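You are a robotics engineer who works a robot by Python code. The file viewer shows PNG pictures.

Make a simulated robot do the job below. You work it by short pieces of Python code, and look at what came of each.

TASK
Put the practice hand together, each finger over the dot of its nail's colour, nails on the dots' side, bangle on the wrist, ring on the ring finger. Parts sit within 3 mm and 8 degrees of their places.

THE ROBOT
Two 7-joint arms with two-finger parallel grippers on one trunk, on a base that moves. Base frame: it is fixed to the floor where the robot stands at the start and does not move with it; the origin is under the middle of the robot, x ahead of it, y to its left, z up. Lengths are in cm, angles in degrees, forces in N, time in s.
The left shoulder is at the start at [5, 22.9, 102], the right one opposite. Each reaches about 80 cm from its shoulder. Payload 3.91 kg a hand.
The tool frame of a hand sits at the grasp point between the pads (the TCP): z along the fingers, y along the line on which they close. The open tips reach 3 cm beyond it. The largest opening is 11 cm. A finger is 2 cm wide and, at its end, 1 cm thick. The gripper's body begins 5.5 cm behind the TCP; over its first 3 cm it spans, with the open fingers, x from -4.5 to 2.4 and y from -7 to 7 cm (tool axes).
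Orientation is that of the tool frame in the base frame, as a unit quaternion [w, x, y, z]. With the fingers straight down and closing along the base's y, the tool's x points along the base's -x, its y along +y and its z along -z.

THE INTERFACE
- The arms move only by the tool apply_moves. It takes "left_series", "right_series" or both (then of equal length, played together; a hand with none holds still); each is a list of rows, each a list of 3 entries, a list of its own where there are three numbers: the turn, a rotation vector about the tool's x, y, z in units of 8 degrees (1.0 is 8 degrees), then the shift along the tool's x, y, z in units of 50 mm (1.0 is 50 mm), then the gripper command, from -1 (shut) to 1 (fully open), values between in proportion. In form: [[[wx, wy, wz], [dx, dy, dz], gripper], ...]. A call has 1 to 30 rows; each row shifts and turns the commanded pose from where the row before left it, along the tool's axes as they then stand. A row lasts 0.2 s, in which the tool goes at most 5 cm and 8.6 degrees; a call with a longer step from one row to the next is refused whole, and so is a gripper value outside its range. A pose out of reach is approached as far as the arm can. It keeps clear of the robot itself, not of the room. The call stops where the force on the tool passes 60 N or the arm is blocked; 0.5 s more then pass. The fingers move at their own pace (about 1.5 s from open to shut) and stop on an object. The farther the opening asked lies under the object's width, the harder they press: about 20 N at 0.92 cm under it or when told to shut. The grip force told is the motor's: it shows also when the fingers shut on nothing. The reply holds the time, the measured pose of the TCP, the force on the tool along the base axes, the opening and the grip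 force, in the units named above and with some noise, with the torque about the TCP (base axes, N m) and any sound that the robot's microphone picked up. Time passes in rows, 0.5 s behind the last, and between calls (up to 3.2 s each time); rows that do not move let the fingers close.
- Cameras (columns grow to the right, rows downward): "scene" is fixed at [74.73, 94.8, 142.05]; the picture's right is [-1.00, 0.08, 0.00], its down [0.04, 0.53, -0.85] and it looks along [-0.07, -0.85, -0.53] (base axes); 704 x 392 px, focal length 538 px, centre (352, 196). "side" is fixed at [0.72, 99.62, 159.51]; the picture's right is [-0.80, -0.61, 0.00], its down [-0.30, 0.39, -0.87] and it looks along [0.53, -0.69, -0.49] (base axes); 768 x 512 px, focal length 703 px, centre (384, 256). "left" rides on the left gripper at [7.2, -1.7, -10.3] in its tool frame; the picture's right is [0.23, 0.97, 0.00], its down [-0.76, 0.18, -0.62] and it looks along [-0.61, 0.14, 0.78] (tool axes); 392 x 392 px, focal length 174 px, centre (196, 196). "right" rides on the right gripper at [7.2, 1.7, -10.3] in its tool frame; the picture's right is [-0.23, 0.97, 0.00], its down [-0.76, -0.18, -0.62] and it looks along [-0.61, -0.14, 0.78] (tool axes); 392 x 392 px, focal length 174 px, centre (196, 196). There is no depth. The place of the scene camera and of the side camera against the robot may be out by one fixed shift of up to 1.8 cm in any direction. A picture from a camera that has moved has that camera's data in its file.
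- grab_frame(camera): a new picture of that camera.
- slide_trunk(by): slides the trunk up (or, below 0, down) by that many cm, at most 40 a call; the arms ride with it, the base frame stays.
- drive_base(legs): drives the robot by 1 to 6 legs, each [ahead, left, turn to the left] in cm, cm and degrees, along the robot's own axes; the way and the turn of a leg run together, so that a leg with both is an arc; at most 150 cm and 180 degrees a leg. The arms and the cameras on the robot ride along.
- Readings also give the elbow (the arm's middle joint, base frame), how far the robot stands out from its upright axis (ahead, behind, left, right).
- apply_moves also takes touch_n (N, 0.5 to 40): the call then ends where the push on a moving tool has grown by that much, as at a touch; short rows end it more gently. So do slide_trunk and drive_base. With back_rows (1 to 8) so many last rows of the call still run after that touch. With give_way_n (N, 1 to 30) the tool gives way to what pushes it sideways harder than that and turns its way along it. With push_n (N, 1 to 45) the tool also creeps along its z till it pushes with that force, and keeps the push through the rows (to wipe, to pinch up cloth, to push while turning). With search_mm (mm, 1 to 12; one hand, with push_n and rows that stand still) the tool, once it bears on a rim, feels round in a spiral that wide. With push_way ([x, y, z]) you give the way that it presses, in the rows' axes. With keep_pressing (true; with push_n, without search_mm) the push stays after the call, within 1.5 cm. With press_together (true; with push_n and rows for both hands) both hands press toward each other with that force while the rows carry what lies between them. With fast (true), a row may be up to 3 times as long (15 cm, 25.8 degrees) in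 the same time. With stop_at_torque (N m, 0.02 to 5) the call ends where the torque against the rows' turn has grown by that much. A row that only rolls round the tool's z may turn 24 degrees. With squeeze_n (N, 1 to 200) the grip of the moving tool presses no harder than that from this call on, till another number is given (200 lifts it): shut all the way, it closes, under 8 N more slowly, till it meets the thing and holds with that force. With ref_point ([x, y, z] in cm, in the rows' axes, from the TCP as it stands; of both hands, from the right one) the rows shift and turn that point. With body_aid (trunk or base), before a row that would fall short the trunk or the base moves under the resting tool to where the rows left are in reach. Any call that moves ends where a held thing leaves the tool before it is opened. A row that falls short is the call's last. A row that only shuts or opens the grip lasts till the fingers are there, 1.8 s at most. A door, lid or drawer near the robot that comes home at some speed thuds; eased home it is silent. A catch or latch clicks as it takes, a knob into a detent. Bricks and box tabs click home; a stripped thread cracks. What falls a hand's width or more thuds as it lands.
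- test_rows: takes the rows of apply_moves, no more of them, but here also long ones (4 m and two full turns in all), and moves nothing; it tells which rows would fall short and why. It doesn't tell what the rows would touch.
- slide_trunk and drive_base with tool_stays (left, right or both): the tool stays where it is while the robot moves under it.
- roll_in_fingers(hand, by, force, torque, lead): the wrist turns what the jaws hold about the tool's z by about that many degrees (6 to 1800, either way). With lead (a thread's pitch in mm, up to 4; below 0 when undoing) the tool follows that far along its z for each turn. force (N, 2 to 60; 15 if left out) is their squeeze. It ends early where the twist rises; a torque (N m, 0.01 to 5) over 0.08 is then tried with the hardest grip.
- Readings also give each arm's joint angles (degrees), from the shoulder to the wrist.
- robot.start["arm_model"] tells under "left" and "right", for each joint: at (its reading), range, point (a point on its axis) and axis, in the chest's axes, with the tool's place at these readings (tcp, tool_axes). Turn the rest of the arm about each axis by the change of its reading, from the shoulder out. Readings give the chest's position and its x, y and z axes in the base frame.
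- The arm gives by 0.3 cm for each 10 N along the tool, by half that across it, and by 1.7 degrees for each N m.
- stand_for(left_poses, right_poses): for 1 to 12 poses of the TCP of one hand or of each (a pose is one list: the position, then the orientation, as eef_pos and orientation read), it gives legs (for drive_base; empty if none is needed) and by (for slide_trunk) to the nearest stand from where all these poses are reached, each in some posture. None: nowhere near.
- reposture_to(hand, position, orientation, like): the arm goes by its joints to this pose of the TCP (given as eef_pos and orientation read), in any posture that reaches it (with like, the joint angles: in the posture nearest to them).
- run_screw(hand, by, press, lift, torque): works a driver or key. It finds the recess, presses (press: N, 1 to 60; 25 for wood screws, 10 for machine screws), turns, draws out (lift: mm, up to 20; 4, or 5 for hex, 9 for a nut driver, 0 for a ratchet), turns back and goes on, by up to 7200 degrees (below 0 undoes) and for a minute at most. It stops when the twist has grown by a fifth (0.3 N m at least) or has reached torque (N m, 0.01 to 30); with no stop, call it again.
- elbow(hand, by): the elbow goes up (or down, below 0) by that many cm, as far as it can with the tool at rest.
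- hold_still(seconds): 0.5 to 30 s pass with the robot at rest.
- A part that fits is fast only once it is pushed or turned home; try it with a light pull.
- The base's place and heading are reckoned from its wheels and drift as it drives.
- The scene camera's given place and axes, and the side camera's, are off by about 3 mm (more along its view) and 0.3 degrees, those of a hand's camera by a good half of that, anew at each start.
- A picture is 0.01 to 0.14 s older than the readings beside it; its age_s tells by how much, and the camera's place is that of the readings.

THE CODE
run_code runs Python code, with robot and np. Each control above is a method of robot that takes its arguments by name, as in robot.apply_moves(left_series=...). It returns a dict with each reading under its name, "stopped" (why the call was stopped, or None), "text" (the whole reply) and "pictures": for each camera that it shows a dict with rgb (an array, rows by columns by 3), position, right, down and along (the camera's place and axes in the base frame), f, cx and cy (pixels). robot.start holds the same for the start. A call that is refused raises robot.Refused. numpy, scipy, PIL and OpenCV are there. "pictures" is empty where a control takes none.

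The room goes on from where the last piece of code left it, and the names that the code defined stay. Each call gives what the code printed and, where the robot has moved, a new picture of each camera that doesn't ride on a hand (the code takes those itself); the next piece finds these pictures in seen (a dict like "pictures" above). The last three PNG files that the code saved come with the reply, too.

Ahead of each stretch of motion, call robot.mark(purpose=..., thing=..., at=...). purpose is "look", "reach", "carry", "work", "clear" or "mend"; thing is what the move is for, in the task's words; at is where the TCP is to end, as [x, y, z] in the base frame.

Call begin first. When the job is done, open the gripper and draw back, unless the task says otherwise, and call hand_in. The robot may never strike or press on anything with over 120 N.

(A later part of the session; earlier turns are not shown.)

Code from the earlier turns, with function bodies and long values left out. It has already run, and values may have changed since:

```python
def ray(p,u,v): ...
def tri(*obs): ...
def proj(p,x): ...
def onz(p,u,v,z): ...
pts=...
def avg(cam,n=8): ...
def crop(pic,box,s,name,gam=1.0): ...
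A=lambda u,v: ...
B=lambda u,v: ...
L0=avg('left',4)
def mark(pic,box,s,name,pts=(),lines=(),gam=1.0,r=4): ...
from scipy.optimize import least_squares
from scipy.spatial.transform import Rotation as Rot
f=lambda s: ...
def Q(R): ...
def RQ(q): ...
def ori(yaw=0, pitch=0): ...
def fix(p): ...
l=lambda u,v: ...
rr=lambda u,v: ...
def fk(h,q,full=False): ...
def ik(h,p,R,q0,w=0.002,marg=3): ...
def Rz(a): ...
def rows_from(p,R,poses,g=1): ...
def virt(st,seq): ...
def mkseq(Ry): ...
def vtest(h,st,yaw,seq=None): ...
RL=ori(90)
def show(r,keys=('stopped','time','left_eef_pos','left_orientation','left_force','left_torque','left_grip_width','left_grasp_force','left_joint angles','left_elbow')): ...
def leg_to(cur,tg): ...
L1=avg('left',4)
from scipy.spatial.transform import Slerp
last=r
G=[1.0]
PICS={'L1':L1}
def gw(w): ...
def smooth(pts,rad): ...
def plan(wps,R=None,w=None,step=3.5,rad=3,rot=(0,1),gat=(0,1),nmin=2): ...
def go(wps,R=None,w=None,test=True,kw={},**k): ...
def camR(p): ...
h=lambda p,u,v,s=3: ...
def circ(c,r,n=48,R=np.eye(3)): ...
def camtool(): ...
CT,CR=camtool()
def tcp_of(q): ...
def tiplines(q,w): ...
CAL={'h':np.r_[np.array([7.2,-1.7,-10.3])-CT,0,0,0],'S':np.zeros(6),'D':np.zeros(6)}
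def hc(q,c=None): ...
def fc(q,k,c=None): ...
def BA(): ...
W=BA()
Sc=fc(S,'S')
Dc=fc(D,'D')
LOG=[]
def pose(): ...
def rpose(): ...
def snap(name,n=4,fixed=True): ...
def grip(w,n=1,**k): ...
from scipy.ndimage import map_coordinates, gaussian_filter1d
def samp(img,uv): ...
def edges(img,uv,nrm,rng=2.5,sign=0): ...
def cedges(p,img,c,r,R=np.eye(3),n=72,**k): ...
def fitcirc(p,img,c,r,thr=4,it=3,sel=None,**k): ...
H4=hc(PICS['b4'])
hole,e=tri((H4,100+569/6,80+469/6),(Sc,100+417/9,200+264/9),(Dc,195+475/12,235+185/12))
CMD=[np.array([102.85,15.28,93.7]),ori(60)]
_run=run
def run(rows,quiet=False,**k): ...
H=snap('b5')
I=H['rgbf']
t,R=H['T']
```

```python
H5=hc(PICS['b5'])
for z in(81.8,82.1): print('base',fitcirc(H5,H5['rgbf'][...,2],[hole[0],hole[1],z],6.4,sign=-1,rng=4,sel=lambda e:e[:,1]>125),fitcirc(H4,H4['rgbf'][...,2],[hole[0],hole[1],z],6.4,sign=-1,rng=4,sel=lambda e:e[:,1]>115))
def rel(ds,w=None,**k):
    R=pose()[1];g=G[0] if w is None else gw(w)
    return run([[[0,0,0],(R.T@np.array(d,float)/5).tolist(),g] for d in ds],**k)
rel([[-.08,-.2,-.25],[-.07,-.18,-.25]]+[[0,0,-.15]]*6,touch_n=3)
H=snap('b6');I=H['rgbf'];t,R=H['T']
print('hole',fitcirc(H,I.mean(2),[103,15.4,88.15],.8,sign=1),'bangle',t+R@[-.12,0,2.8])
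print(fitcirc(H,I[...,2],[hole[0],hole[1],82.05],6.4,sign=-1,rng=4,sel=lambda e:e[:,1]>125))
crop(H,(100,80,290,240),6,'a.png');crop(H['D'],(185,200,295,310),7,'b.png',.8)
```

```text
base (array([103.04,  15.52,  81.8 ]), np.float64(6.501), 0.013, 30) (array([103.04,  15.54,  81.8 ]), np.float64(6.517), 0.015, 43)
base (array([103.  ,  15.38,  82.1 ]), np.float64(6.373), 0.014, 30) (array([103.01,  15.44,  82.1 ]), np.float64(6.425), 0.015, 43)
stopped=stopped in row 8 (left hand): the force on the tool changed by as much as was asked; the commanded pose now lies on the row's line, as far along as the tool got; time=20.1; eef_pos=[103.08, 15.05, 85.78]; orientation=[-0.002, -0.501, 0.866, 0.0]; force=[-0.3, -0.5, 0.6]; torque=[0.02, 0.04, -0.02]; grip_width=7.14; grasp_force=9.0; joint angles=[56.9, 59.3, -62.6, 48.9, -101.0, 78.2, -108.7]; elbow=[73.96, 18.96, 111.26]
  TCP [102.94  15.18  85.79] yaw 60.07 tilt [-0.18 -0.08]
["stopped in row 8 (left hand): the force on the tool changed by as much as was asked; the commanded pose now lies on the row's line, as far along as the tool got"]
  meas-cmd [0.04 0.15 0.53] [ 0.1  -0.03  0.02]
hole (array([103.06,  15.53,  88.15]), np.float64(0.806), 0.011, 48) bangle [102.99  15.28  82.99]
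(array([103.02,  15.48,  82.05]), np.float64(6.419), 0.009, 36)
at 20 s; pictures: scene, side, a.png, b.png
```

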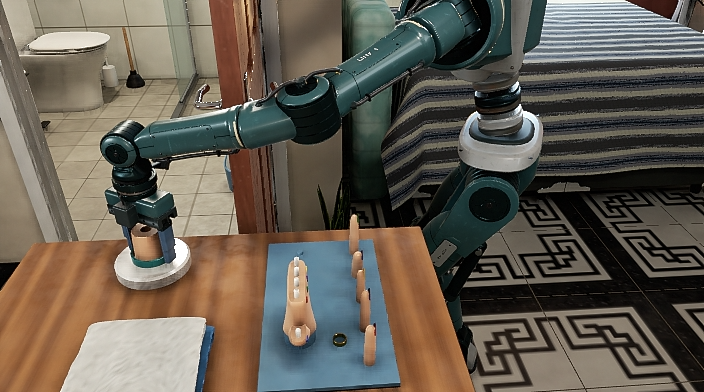

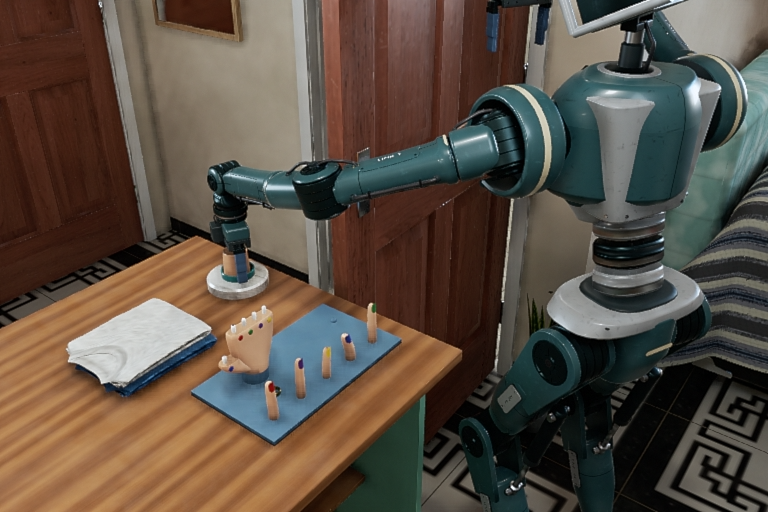

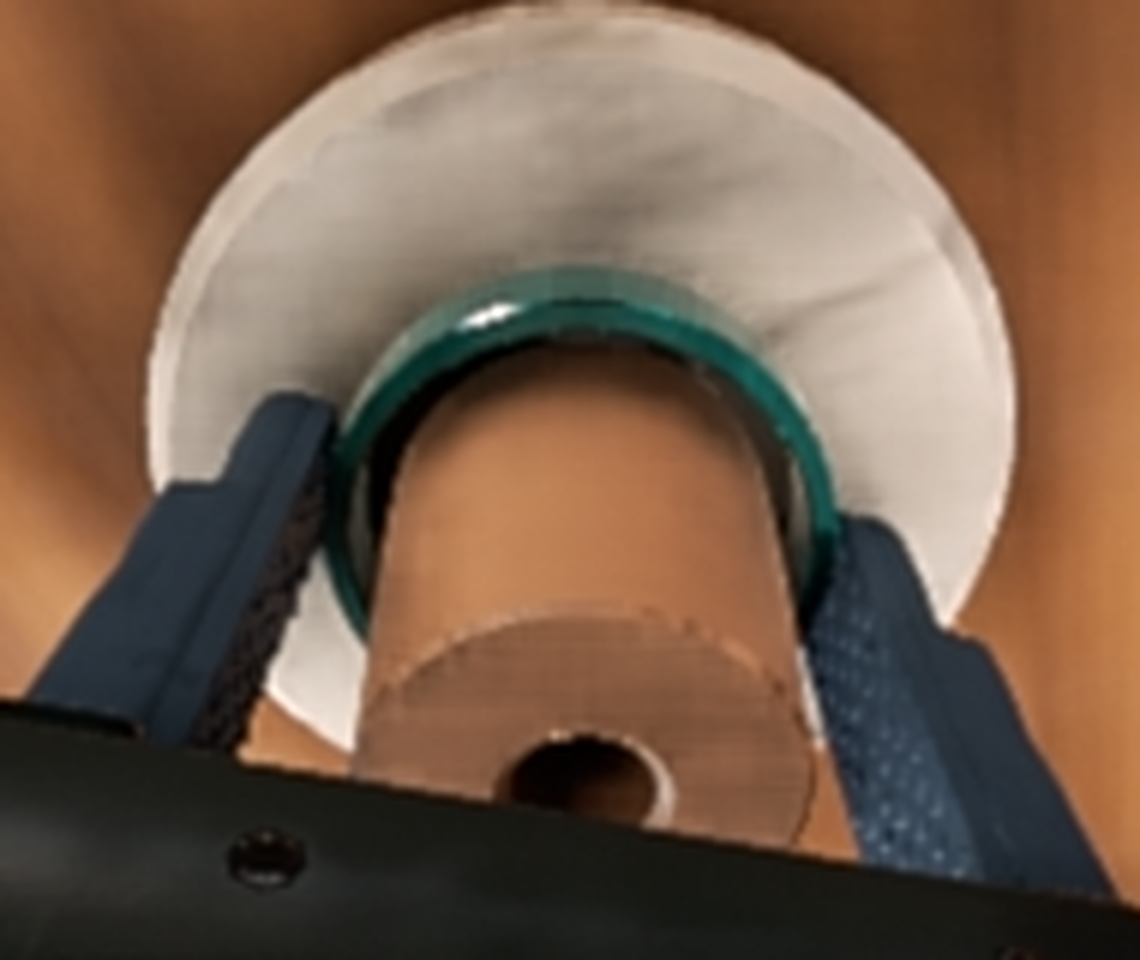

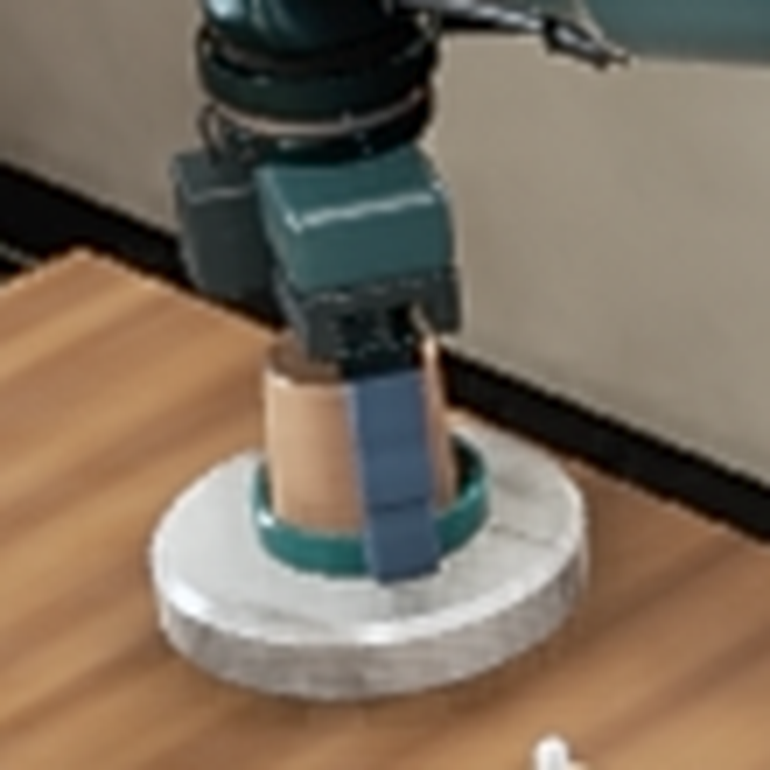

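```python
rel([[.025,.09,0],[.025,.09,0]])
H=snap('b7');I=H['rgbf'];t,R=H['T']
print('hole',fitcirc(H,I.mean(2),[103,15.4,88.15],.8,sign=1),'bangle',t+R@[-.12,0,2.8])
print(fitcirc(H,I[...,2],[hole[0],hole[1],82.05],6.4,sign=-1,rng=4,sel=lambda e:e[:,1]>125))
A=lambda u,v:(Sc,240+u/6,200+v/6)
B=lambda u,v:(Dc,180+u/5,230+v/5)
for k,(a,b) in pts.items(): print(k,tri(A(*a),B(*b))[0])
crop(Sc,(270,245,330,355),10,'a.png');crop(Dc,(210,295,290,395),11,'b.png');crop(H['D'],(185,200,295,310),7,'c.png',.8)
```

```text
stopped=None; time=20.8; eef_pos=[103.12, 15.27, 85.79]; orientation=[-0.002, -0.501, 0.866, 0.0]; force=[-0.3, -0.6, 0.2]; torque=[-0.01, -0.01, -0.02]; grip_width=7.14; grasp_force=9.3; joint angles=[56.7, 59.6, -62.5, 49.1, -100.8, 78.1, -108.8]; elbow=[74.04, 19.04, 111.22]
  TCP [102.86  15.26  85.67] yaw 60.01 tilt [-0.28 -0.1 ]
  meas-cmd [-0.13 -0.1  -0.13] [-0.02  0.1  -0.06]
hole (array([103.02,  15.26,  88.15]), np.float64(0.778), 0.008, 56) bangle [102.91  15.36  82.87]
(array([103.01,  15.29,  82.05]), np.float64(6.366), 0.023, 37)
green tip [66.67 15.13 89.41]
blue tip [66.74 22.6  86.93]
yel tip [66.7  27.51 86.9 ]
pur tip [66.7  34.4  88.77]
red tip [66.76 41.19 88.45]
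peg y [76.63 32.07 93.79]
peg p [76.62 34.32 93.75]
peg g [76.6  36.67 93.82]
peg r [76.6  39.02 93.75]
peg b [76.62 41.62 89.02]
bangle [75.47 15.89 82.11]
mat far R [62.68 11.19 80.75]
mat far L [82.62 10.88 80.62]
mat near R [62.76 44.92 80.66]
at 21 s; pictures: scene, side, a.png, b.png, c.png
```

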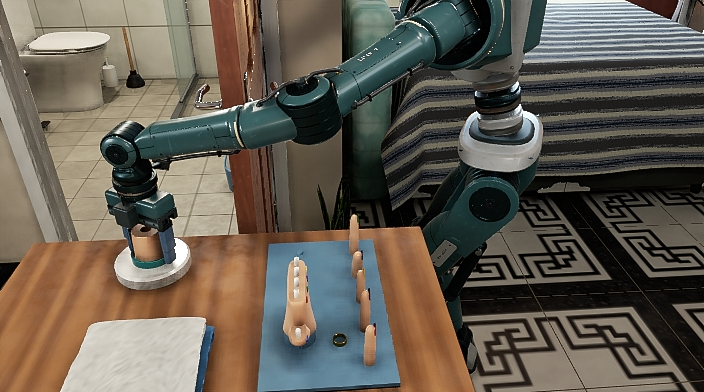

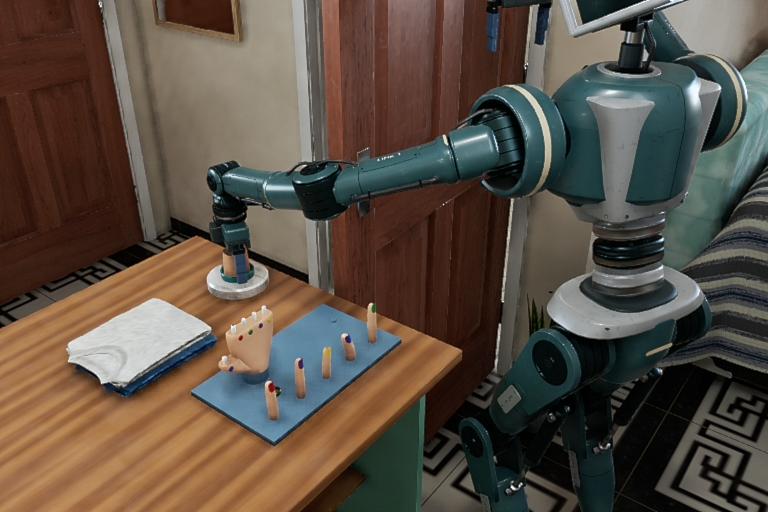

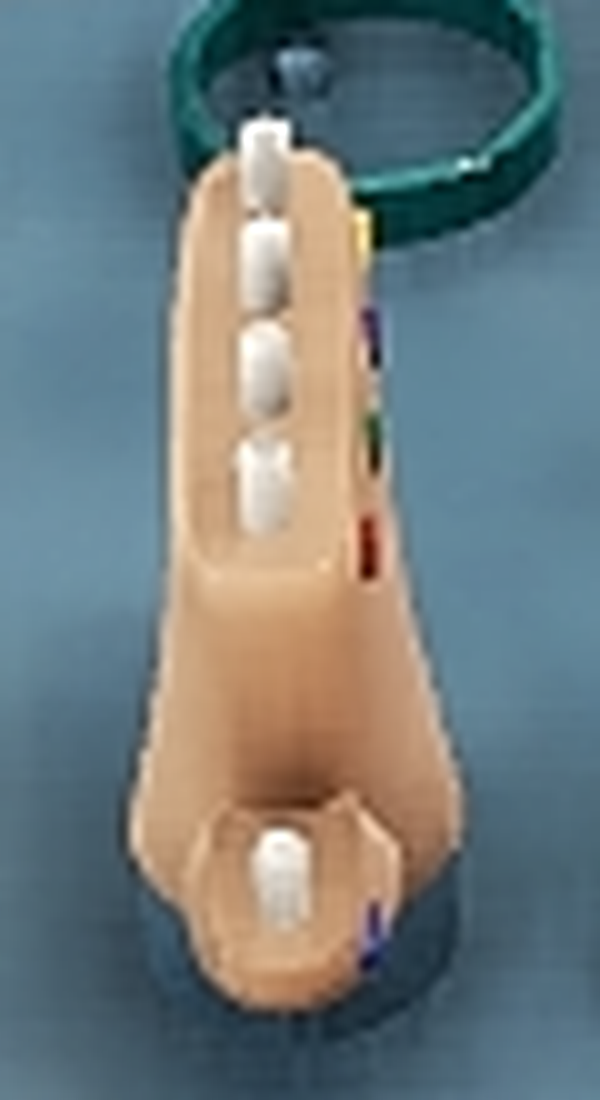

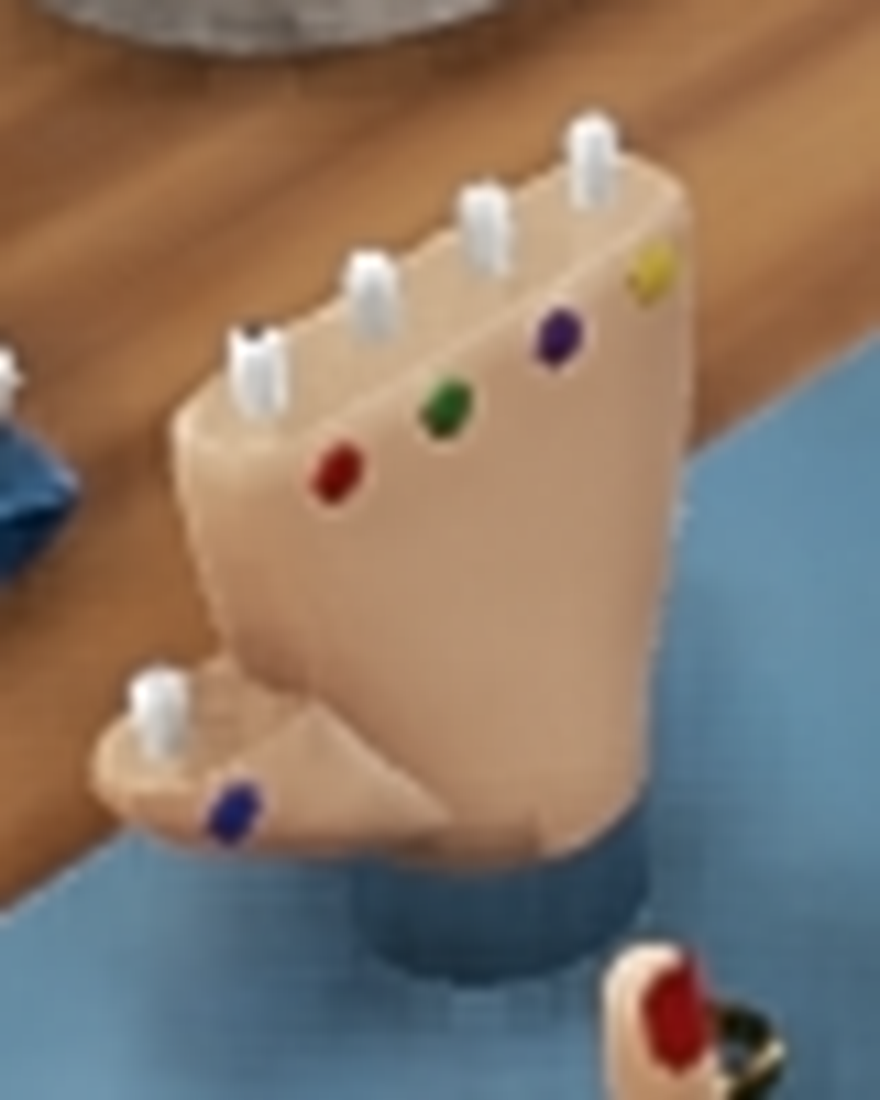

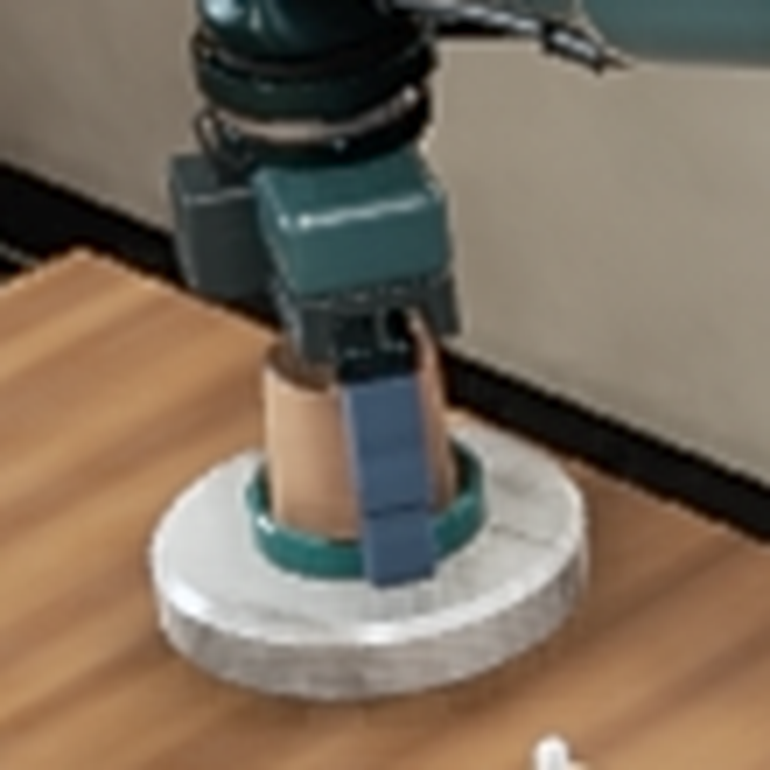

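```python
print(np.mean([l[0] for l in LOG],0),np.std([l[0] for l in LOG],0))
def blend(a,b,w=.35): return a[0]*(1-w)+b[0]*w,Rot.from_matrix([a[1],b[1]]).mean([.5,.5]).as_matrix()
def pose():
    q=robot.grab_frame(camera='left')['pictures']['left'];return blend(rpose(),tcp_of(q))
def hc(q,c=None,d=None):
    c=CAL['h'] if c is None else c
    t,R=blend(q['tcp'],tcp_of(q))
    if d is None: d=q.get('adj')
    if d is not None: t=t+d[:3];R=Rot.from_rotvec(d[3:],degrees=True).as_matrix()@R
    o=dict(q);o['position']=t+R@(CT+c[:3]);M=R@Rot.from_rotvec(c[3:],degrees=True).as_matrix()@CR
    o['right'],o['down'],o['along']=M.T;o['T']=(t,R);return o
def go(wps,R=None,w=None,test=True,kw={},still=2,**k):
    rows=plan(wps,R,w,**k);rows+=[[[0,0,0],[0,0,0],rows[-1][2]]]*min(still,30-len(rows))
    if test:
        t=robot.test_rows(left_series=rows)['text']
        if 'every row' not in t: raise Exception(t)
    return run(rows,**kw)
robot.mark(purpose='clear',thing='bangle',at=[103.05,15.3,85.8])
grip(8.4)
robot.mark(purpose='reach',thing='palm of the practice hand',at=[76.62,35.52,99.5])
t,R=pose()
go([[t[0],t[1],98],[78,34.5,101.5],[76.62,35.52,99.5]],ori(90),w=5.5,rad=[6,2.5],step=4.5,rot=(.2,.9),gat=(.25,.9))
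H=snap('p1');crop(H,(0,0,392,260),3,'a.png');crop(H['D'],(185,220,295,310),7,'c.png',.8)
```

```text
[  7.43  -1.71 -10.33] [0.05 0.08 0.06]
stopped=None; time=21.4; eef_pos=[103.12, 15.29, 85.79]; orientation=[-0.002, -0.501, 0.866, 0.0]; force=[-0.2, 0.1, 0.3]; torque=[0.02, -0.01, 0.04]; grip_width=8.45; grasp_force=0.2; joint angles=[56.7, 59.6, -62.5, 49.1, -100.8, 78.1, -108.8]; elbow=[74.04, 19.04, 111.22]
  TCP [102.86  15.27  85.67] yaw 60.03 tilt [-0.28 -0.09]
  meas-cmd [ 0.04 -0.07 -0.05] [-0.03  0.06 -0.01]
stopped=None; time=24.3; eef_pos=[76.38, 35.36, 99.15]; orientation=[-0.002, 0.709, -0.705, 0.002]; force=[-0.3, -0.1, 0.4]; torque=[-0.01, -0.03, -0.03]; grip_width=5.53; grasp_force=0.1; joint angles=[58.1, 124.7, -83.2, 98.2, -74.3, 68.0, -93.8]; elbow=[48.31, 31.65, 128.78]
  TCP [76.19 35.36 99.02] yaw 90.17 tilt [0.12 0.06]
  meas-cmd [-0.25 -0.22 -0.42] [ 0.01 -0.17  0.24]
at 24 s; pictures: scene, side, a.png, c.png
```

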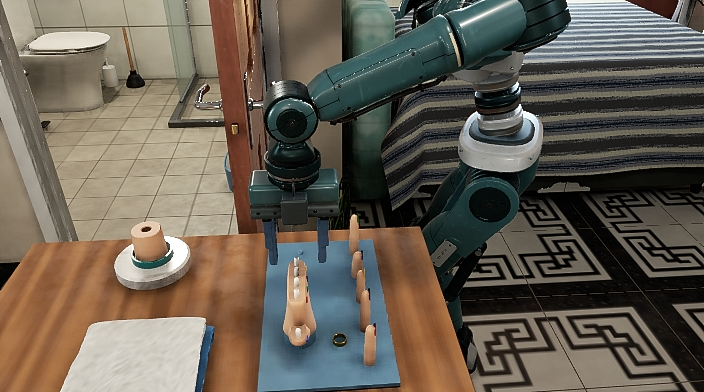

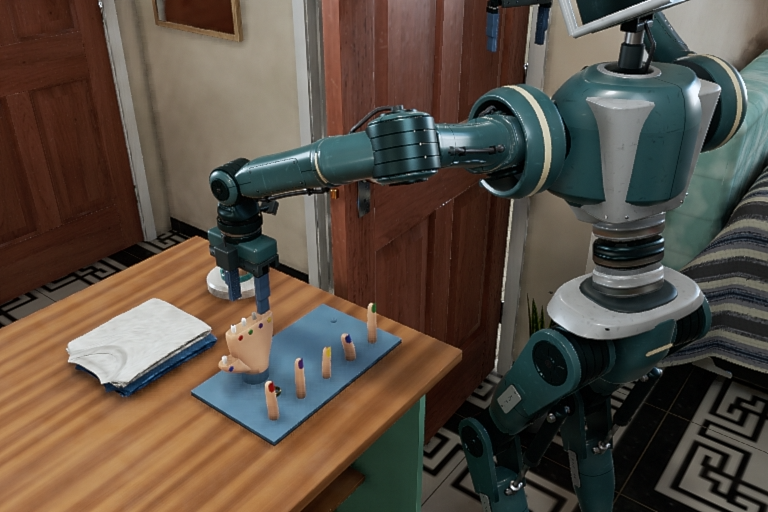

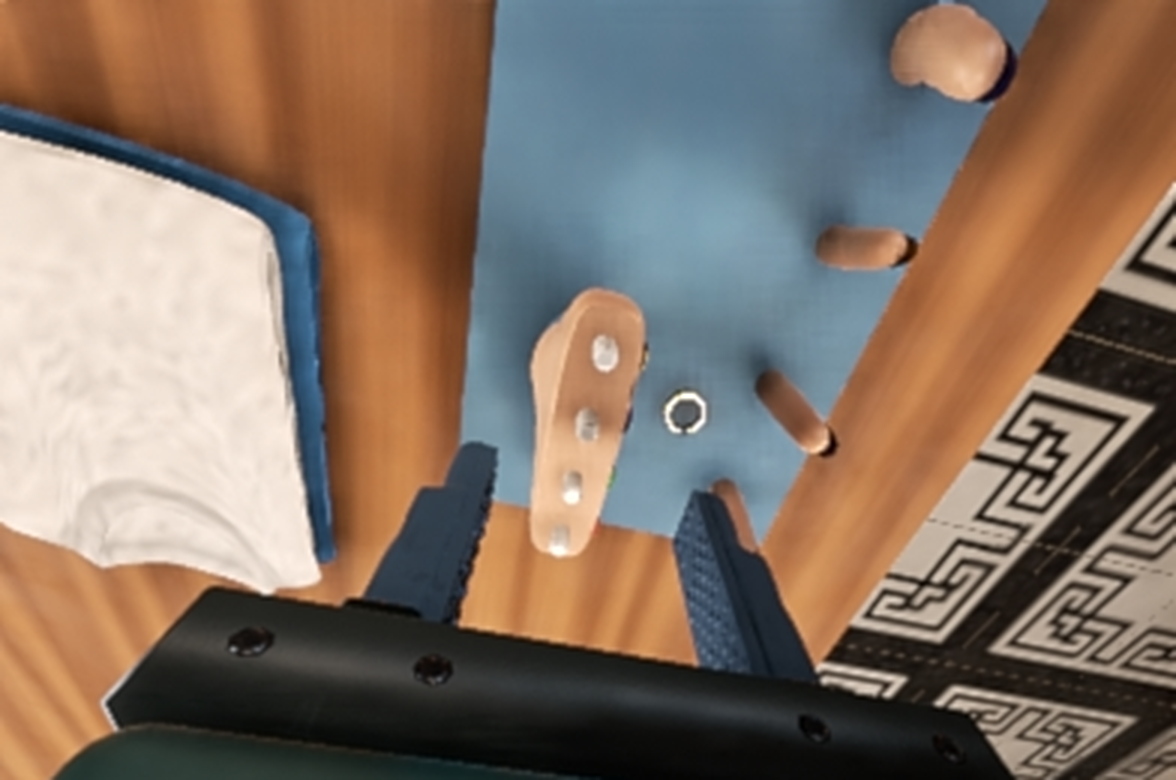

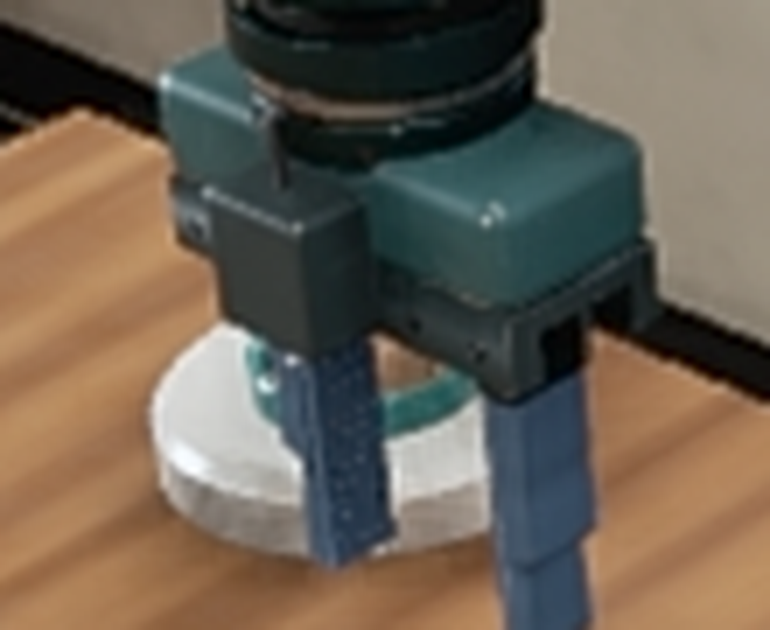

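```python
def updCT():
    global CT,CR
    ts=[l[0] for l in LOG]+[q['tcp'][1].T@(q['position']-q['tcp'][0]) for q in(L0,L1,PICS['b1'])]
    Rs=[l[1] for l in LOG]+[q['tcp'][1].T@camR(q) for q in(L0,L1,PICS['b1'])]
    tt=CT+CAL['h'][:3];RR=Rot.from_rotvec(CAL['h'][3:],degrees=True).as_matrix()@CR
    CT=np.mean(ts,0);CR=Rot.from_matrix(Rs).mean().as_matrix()
    CAL['h']=np.r_[tt-CT,Rot.from_matrix(RR@CR.T).as_rotvec(degrees=True)]
updCT();print(CT,CAL['h'])
H=hc(PICS['p1'])
pegs=[np.array([76.61,35.52+k*2.32,93.75]) for k in(-1.5,-.5,.5,1.5)]
mark(H,(165,85,245,195),10,'a.png',lines=[circ(p,.35) for p in pegs]+[circ(p-[0,0,1.2],.35) for p in pegs]+[circ([76.61,35.52,83.2],2.4)])
crop(H,(165,85,245,195),10,'b.png');crop(H['S'],(105,210,200,295),9,'c.png')
```

```text
[  7.42  -1.72 -10.32] [-0.24 -0.01 -0.16  0.1   0.21 -0.09]
at 24 s; pictures: a.png, b.png, c.png
```

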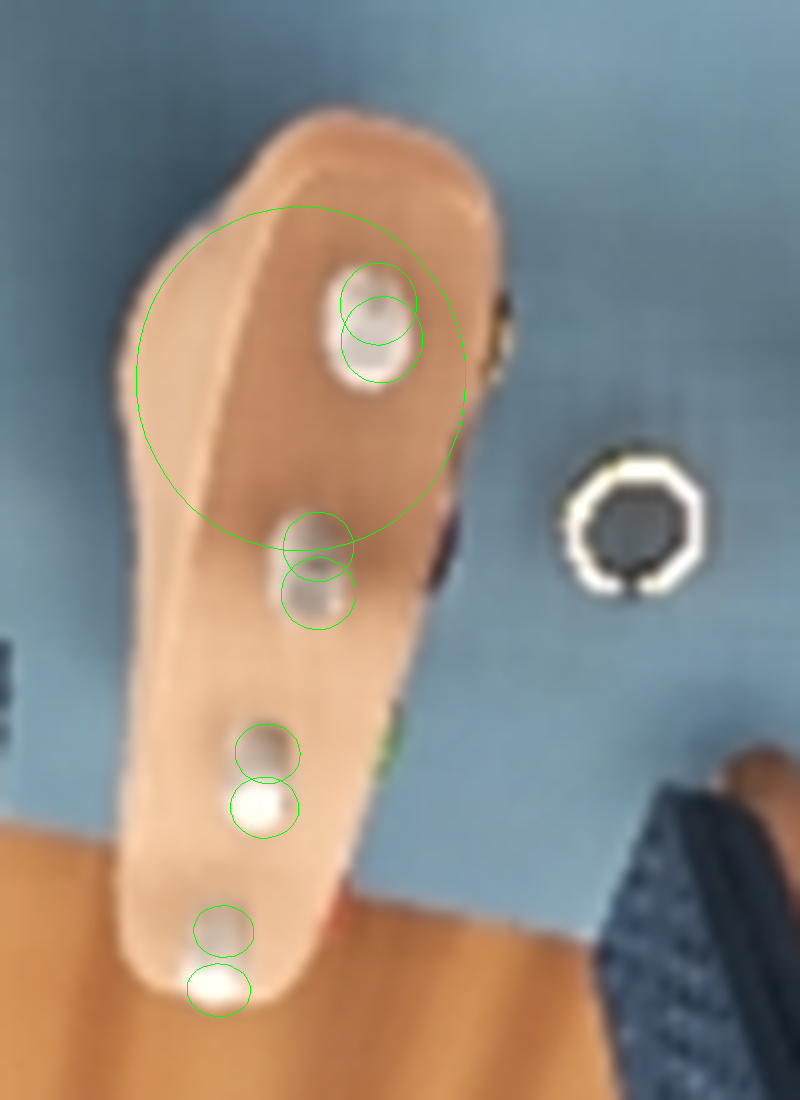

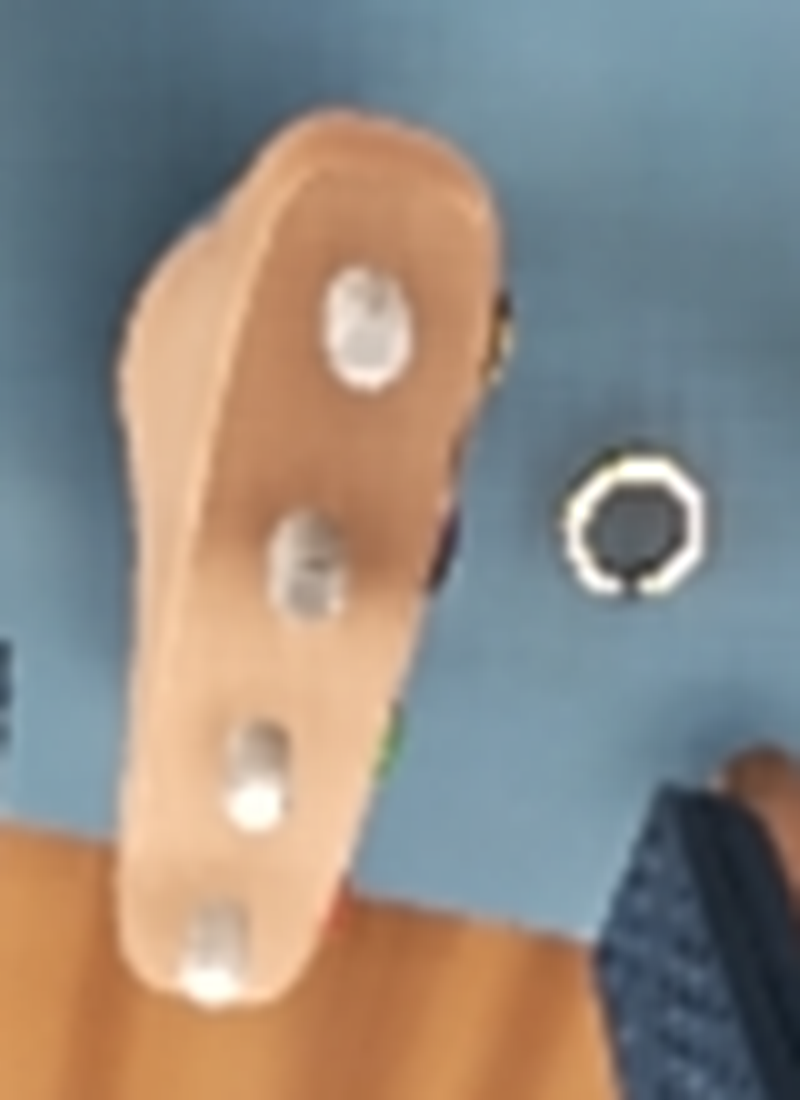

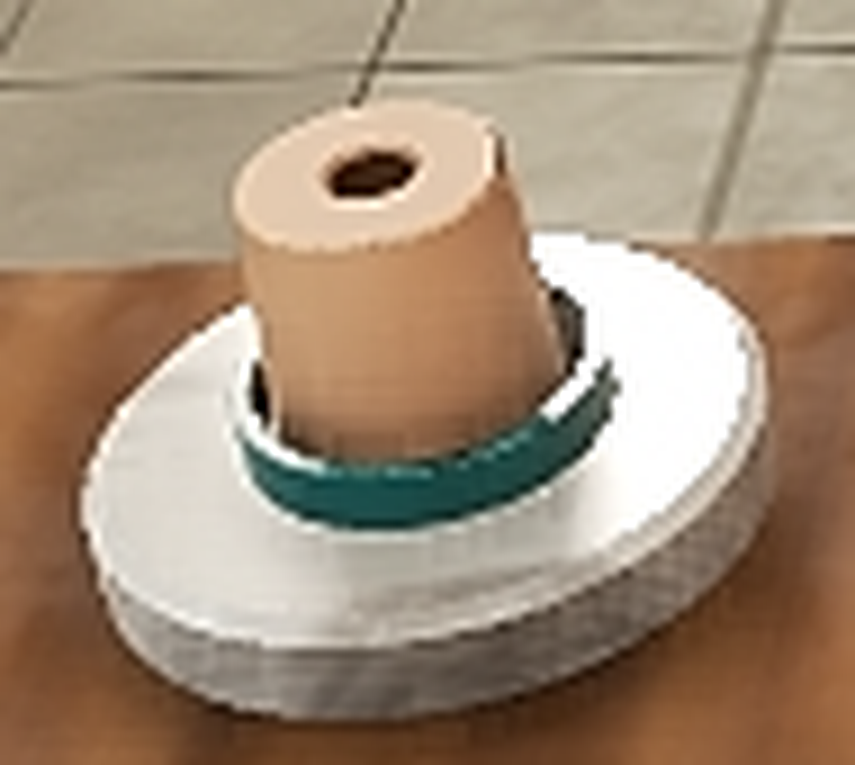

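```python
CMD[:]=list(pose())
def run(rows,quiet=False,**k):
    r=_run(rows,quiet,**k)
    for w,d,g in rows:
        CMD[0]=CMD[0]+CMD[1]@np.array(d)*5;CMD[1]=CMD[1]@Rot.from_rotvec(np.array(w)*8,degrees=True).as_matrix()
    t,R=pose();rv=Rot.from_matrix(R@CMD[1].T).as_rotvec()
    print('  pose',t,'meas-cmd',t-CMD[0],np.degrees(rv))
    moved=any(np.linalg.norm(x[1])>0 for x in rows)
    if r['stopped'] or 'push_n' in k or 'give_way_n' in k: CMD[0]=t
    elif moved and np.linalg.norm(r['left_force'])<3:
        CMD[0]=CMD[0]+.4*(t-CMD[0]);CMD[1]=Rot.from_rotvec(.25*rv).as_matrix()@CMD[1]
    return r
def plan(wps,R=None,w=None,step=3.5,rad=3,rot=(0,1),gat=(0,1),nmin=2):
    p,Rc=CMD;R=Rc if R is None else R
    C=smooth([p]+list(wps),rad);s=np.r_[0,np.cumsum(np.linalg.norm(np.diff(C,axis=0),axis=1))]
    sl=Slerp([0,1],Rot.from_matrix([Rc,R]));g0=G[0];g1=g0 if w is None else gw(w)
    for n in range(nmin,31):
        v=np.minimum(np.minimum(np.arange(n)+1,n-np.arange(n)),3).astype(float);u=np.cumsum(v)/v.sum()
        ps=[(np.array([np.interp(x*s[-1],s,C[:,k]) for k in range(3)]),sl(np.clip((x-rot[0])/(rot[1]-rot[0]),0,1)).as_matrix(),g0+(g1-g0)*np.clip((x-gat[0])/(gat[1]-gat[0]),0,1)) for x in u]
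        rows=rows_from(p,Rc,ps)
        if max(np.linalg.norm(x[1]) for x in rows)*5<=step and max(np.linalg.norm(x[0]) for x in rows)<=1.03: return rows
    raise Exception('too long')
robot.mark(purpose='reach',thing='palm of the practice hand',at=[76.69,35.5,93.3])
go([[76.69,35.5,96.5],[76.69,35.5,93.3]],RL,w=4.4,step=2.2,rad=1.5)
H=snap('p2')
pegs=[np.array([76.70,35.5+k*2.3,93.75]) for k in(-1.5,-.5,.5,1.5)]
mark(H,(140,100,260,235),8,'a.png',lines=[circ(p,.35) for p in pegs]+[circ(p-[0,0,1.2],.35) for p in pegs]+[circ([76.7,35.5,83.2],2.4)])
crop(H['S'],(255,230,345,355),8,'b.png',.8)
```

```text
stopped=None; time=25.8; eef_pos=[76.86, 35.39, 93.41]; orientation=[0.001, -0.707, 0.707, 0.0]; force=[0.2, 0.9, -0.7]; torque=[0.0, 0.02, 0.02]; grip_width=4.32; grasp_force=0.0; joint angles=[57.5, 119.4, -91.1, 95.4, -75.3, 59.6, -93.8]; elbow=[50.97, 31.74, 127.13]
  TCP [76.73 35.57 93.35] yaw 89.95 tilt [ 0.   -0.13]
  pose [76.82 35.45 93.39] meas-cmd [ 0.13 -0.05  0.09] [-0.02 -0.04 -0.02]
at 26 s; pictures: scene, side, a.png, b.png
```

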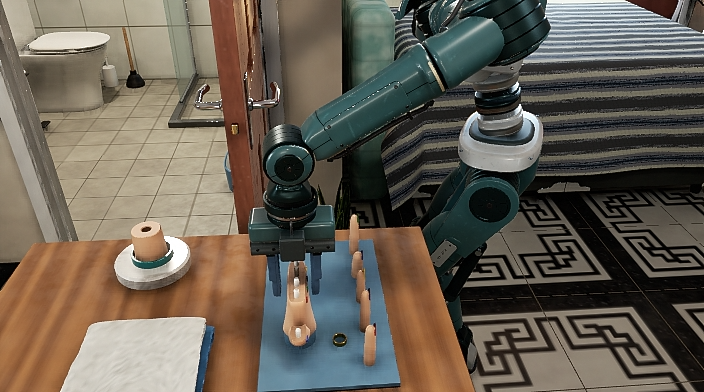

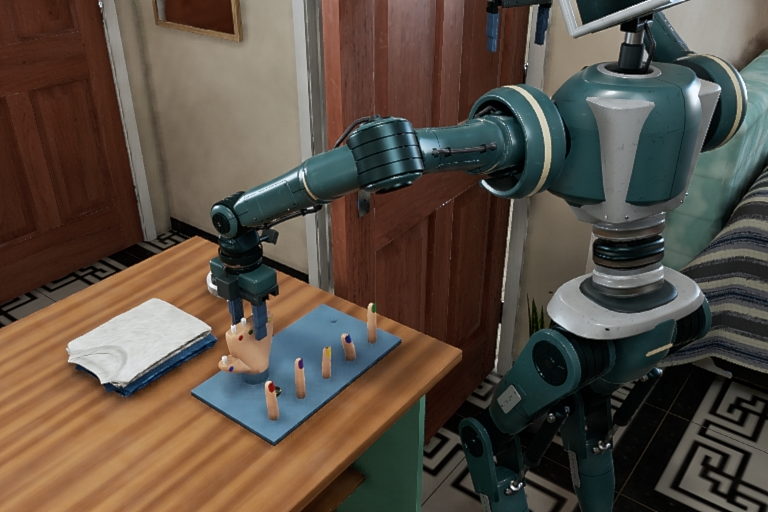

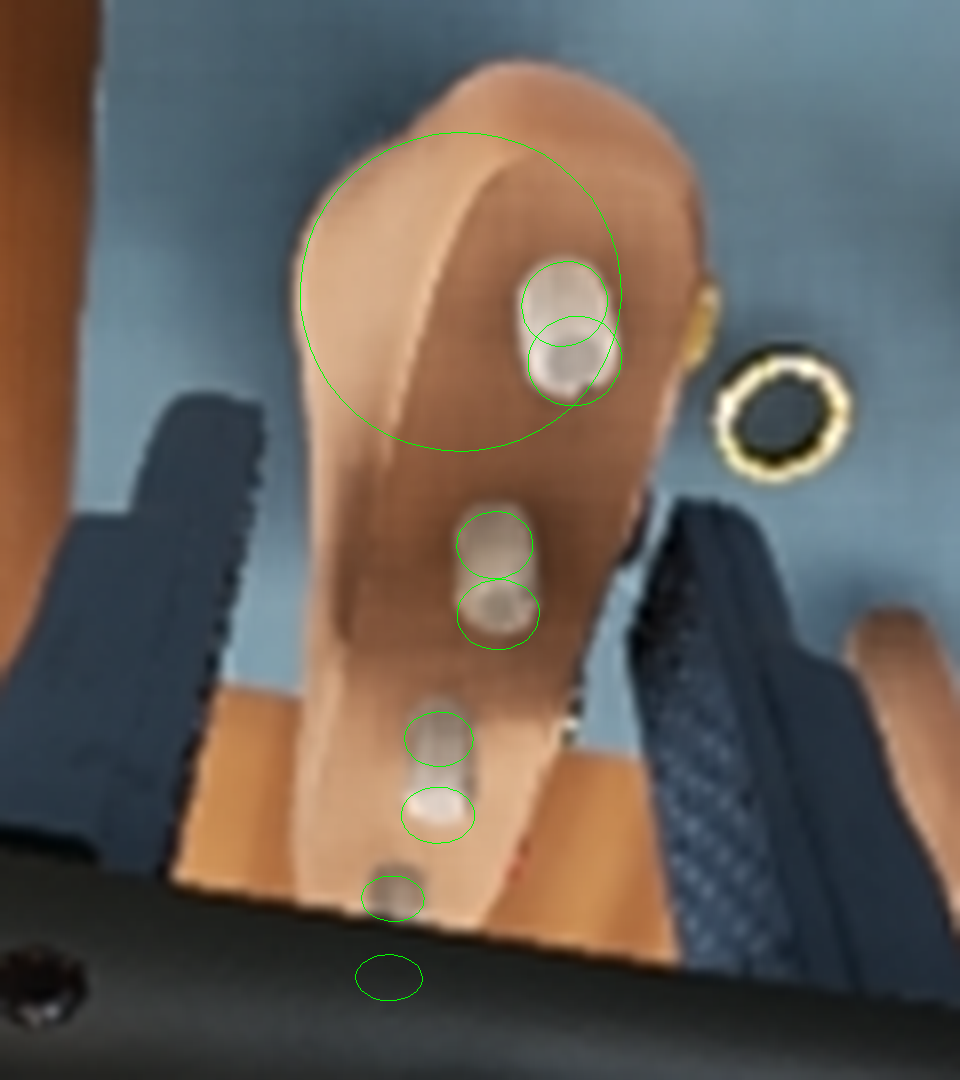

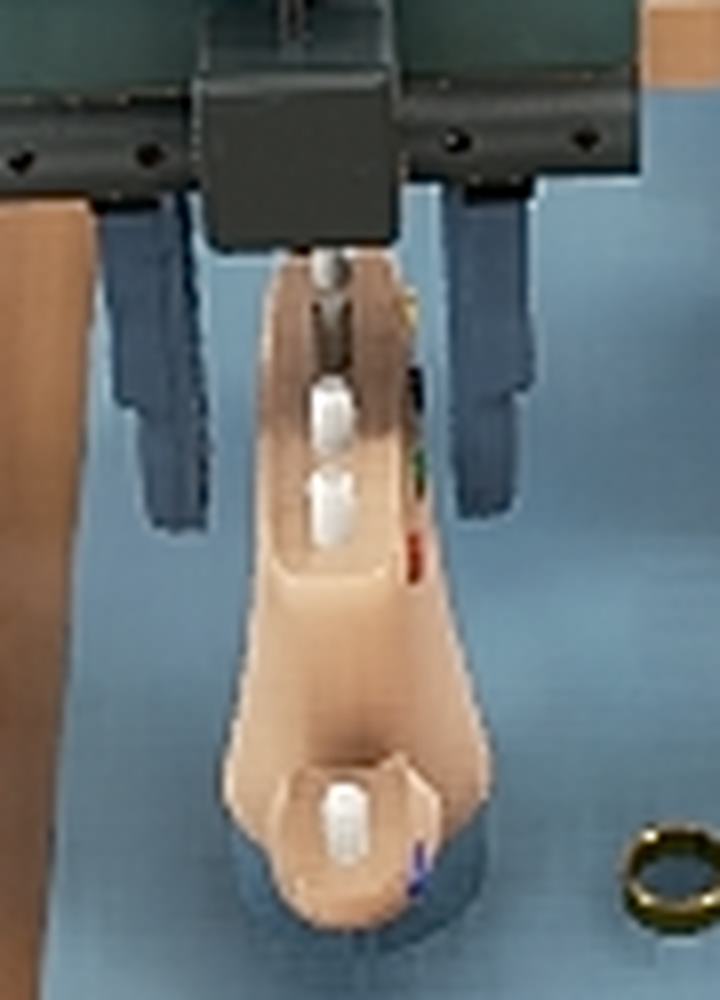

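```python
grip(0,squeeze_n=30)
H=snap('p3')
assert 2.3<last['left_grip_width']<3.4
robot.mark(purpose='carry',thing='palm of the practice hand',at=[76.75,35.5,99.5])
rel([[0,0,.3],[0,0,.5],[0,0,.7],[0,0,.8],[0,0,1],[0,0,1.2],[0,0,1],[0,0,.6],[0,0,0]])
H=snap('p4')
crop(H,(140,100,260,235),8,'a.png');crop(H['S'],(255,200,345,355),7,'b.png',.8);crop(H['D'],(205,270,295,395),8,'c.png',.8)
```

```text
stopped=None; time=26.6; eef_pos=[76.83, 35.39, 93.42]; orientation=[0.0, -0.707, 0.707, 0.0]; force=[-0.6, -0.6, 0.7]; torque=[-0.01, 0.05, 0.02]; grip_width=2.94; grasp_force=19.8; joint angles=[57.5, 119.4, -91.1, 95.4, -75.3, 59.6, -93.8]; elbow=[50.97, 31.74, 127.13]
  TCP [76.71 35.57 93.36] yaw 89.96 tilt [-0.04 -0.12]
  pose [76.79 35.45 93.4 ] meas-cmd [ 0.05 -0.03  0.06] [-0.05  0.03 -0.01]
stopped=None; time=28.6; eef_pos=[76.82, 35.65, 99.66]; orientation=[0.001, -0.707, 0.707, 0.0]; force=[0.2, -0.7, -0.7]; torque=[0.01, -0.01, 0.01]; grip_width=2.94; grasp_force=20.6; joint angles=[58.0, 124.1, -82.0, 97.0, -74.0, 69.6, -94.4]; elbow=[48.84, 31.49, 128.95]
  TCP [76.72 35.55 99.56] yaw 89.89 tilt [-0.04 -0.15]
  pose [76.79 35.61 99.63] meas-cmd [0.05 0.14 0.19] [-0.03 -0.01 -0.05]
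at 29 s; pictures: scene, side, a.png, b.png, c.png
```

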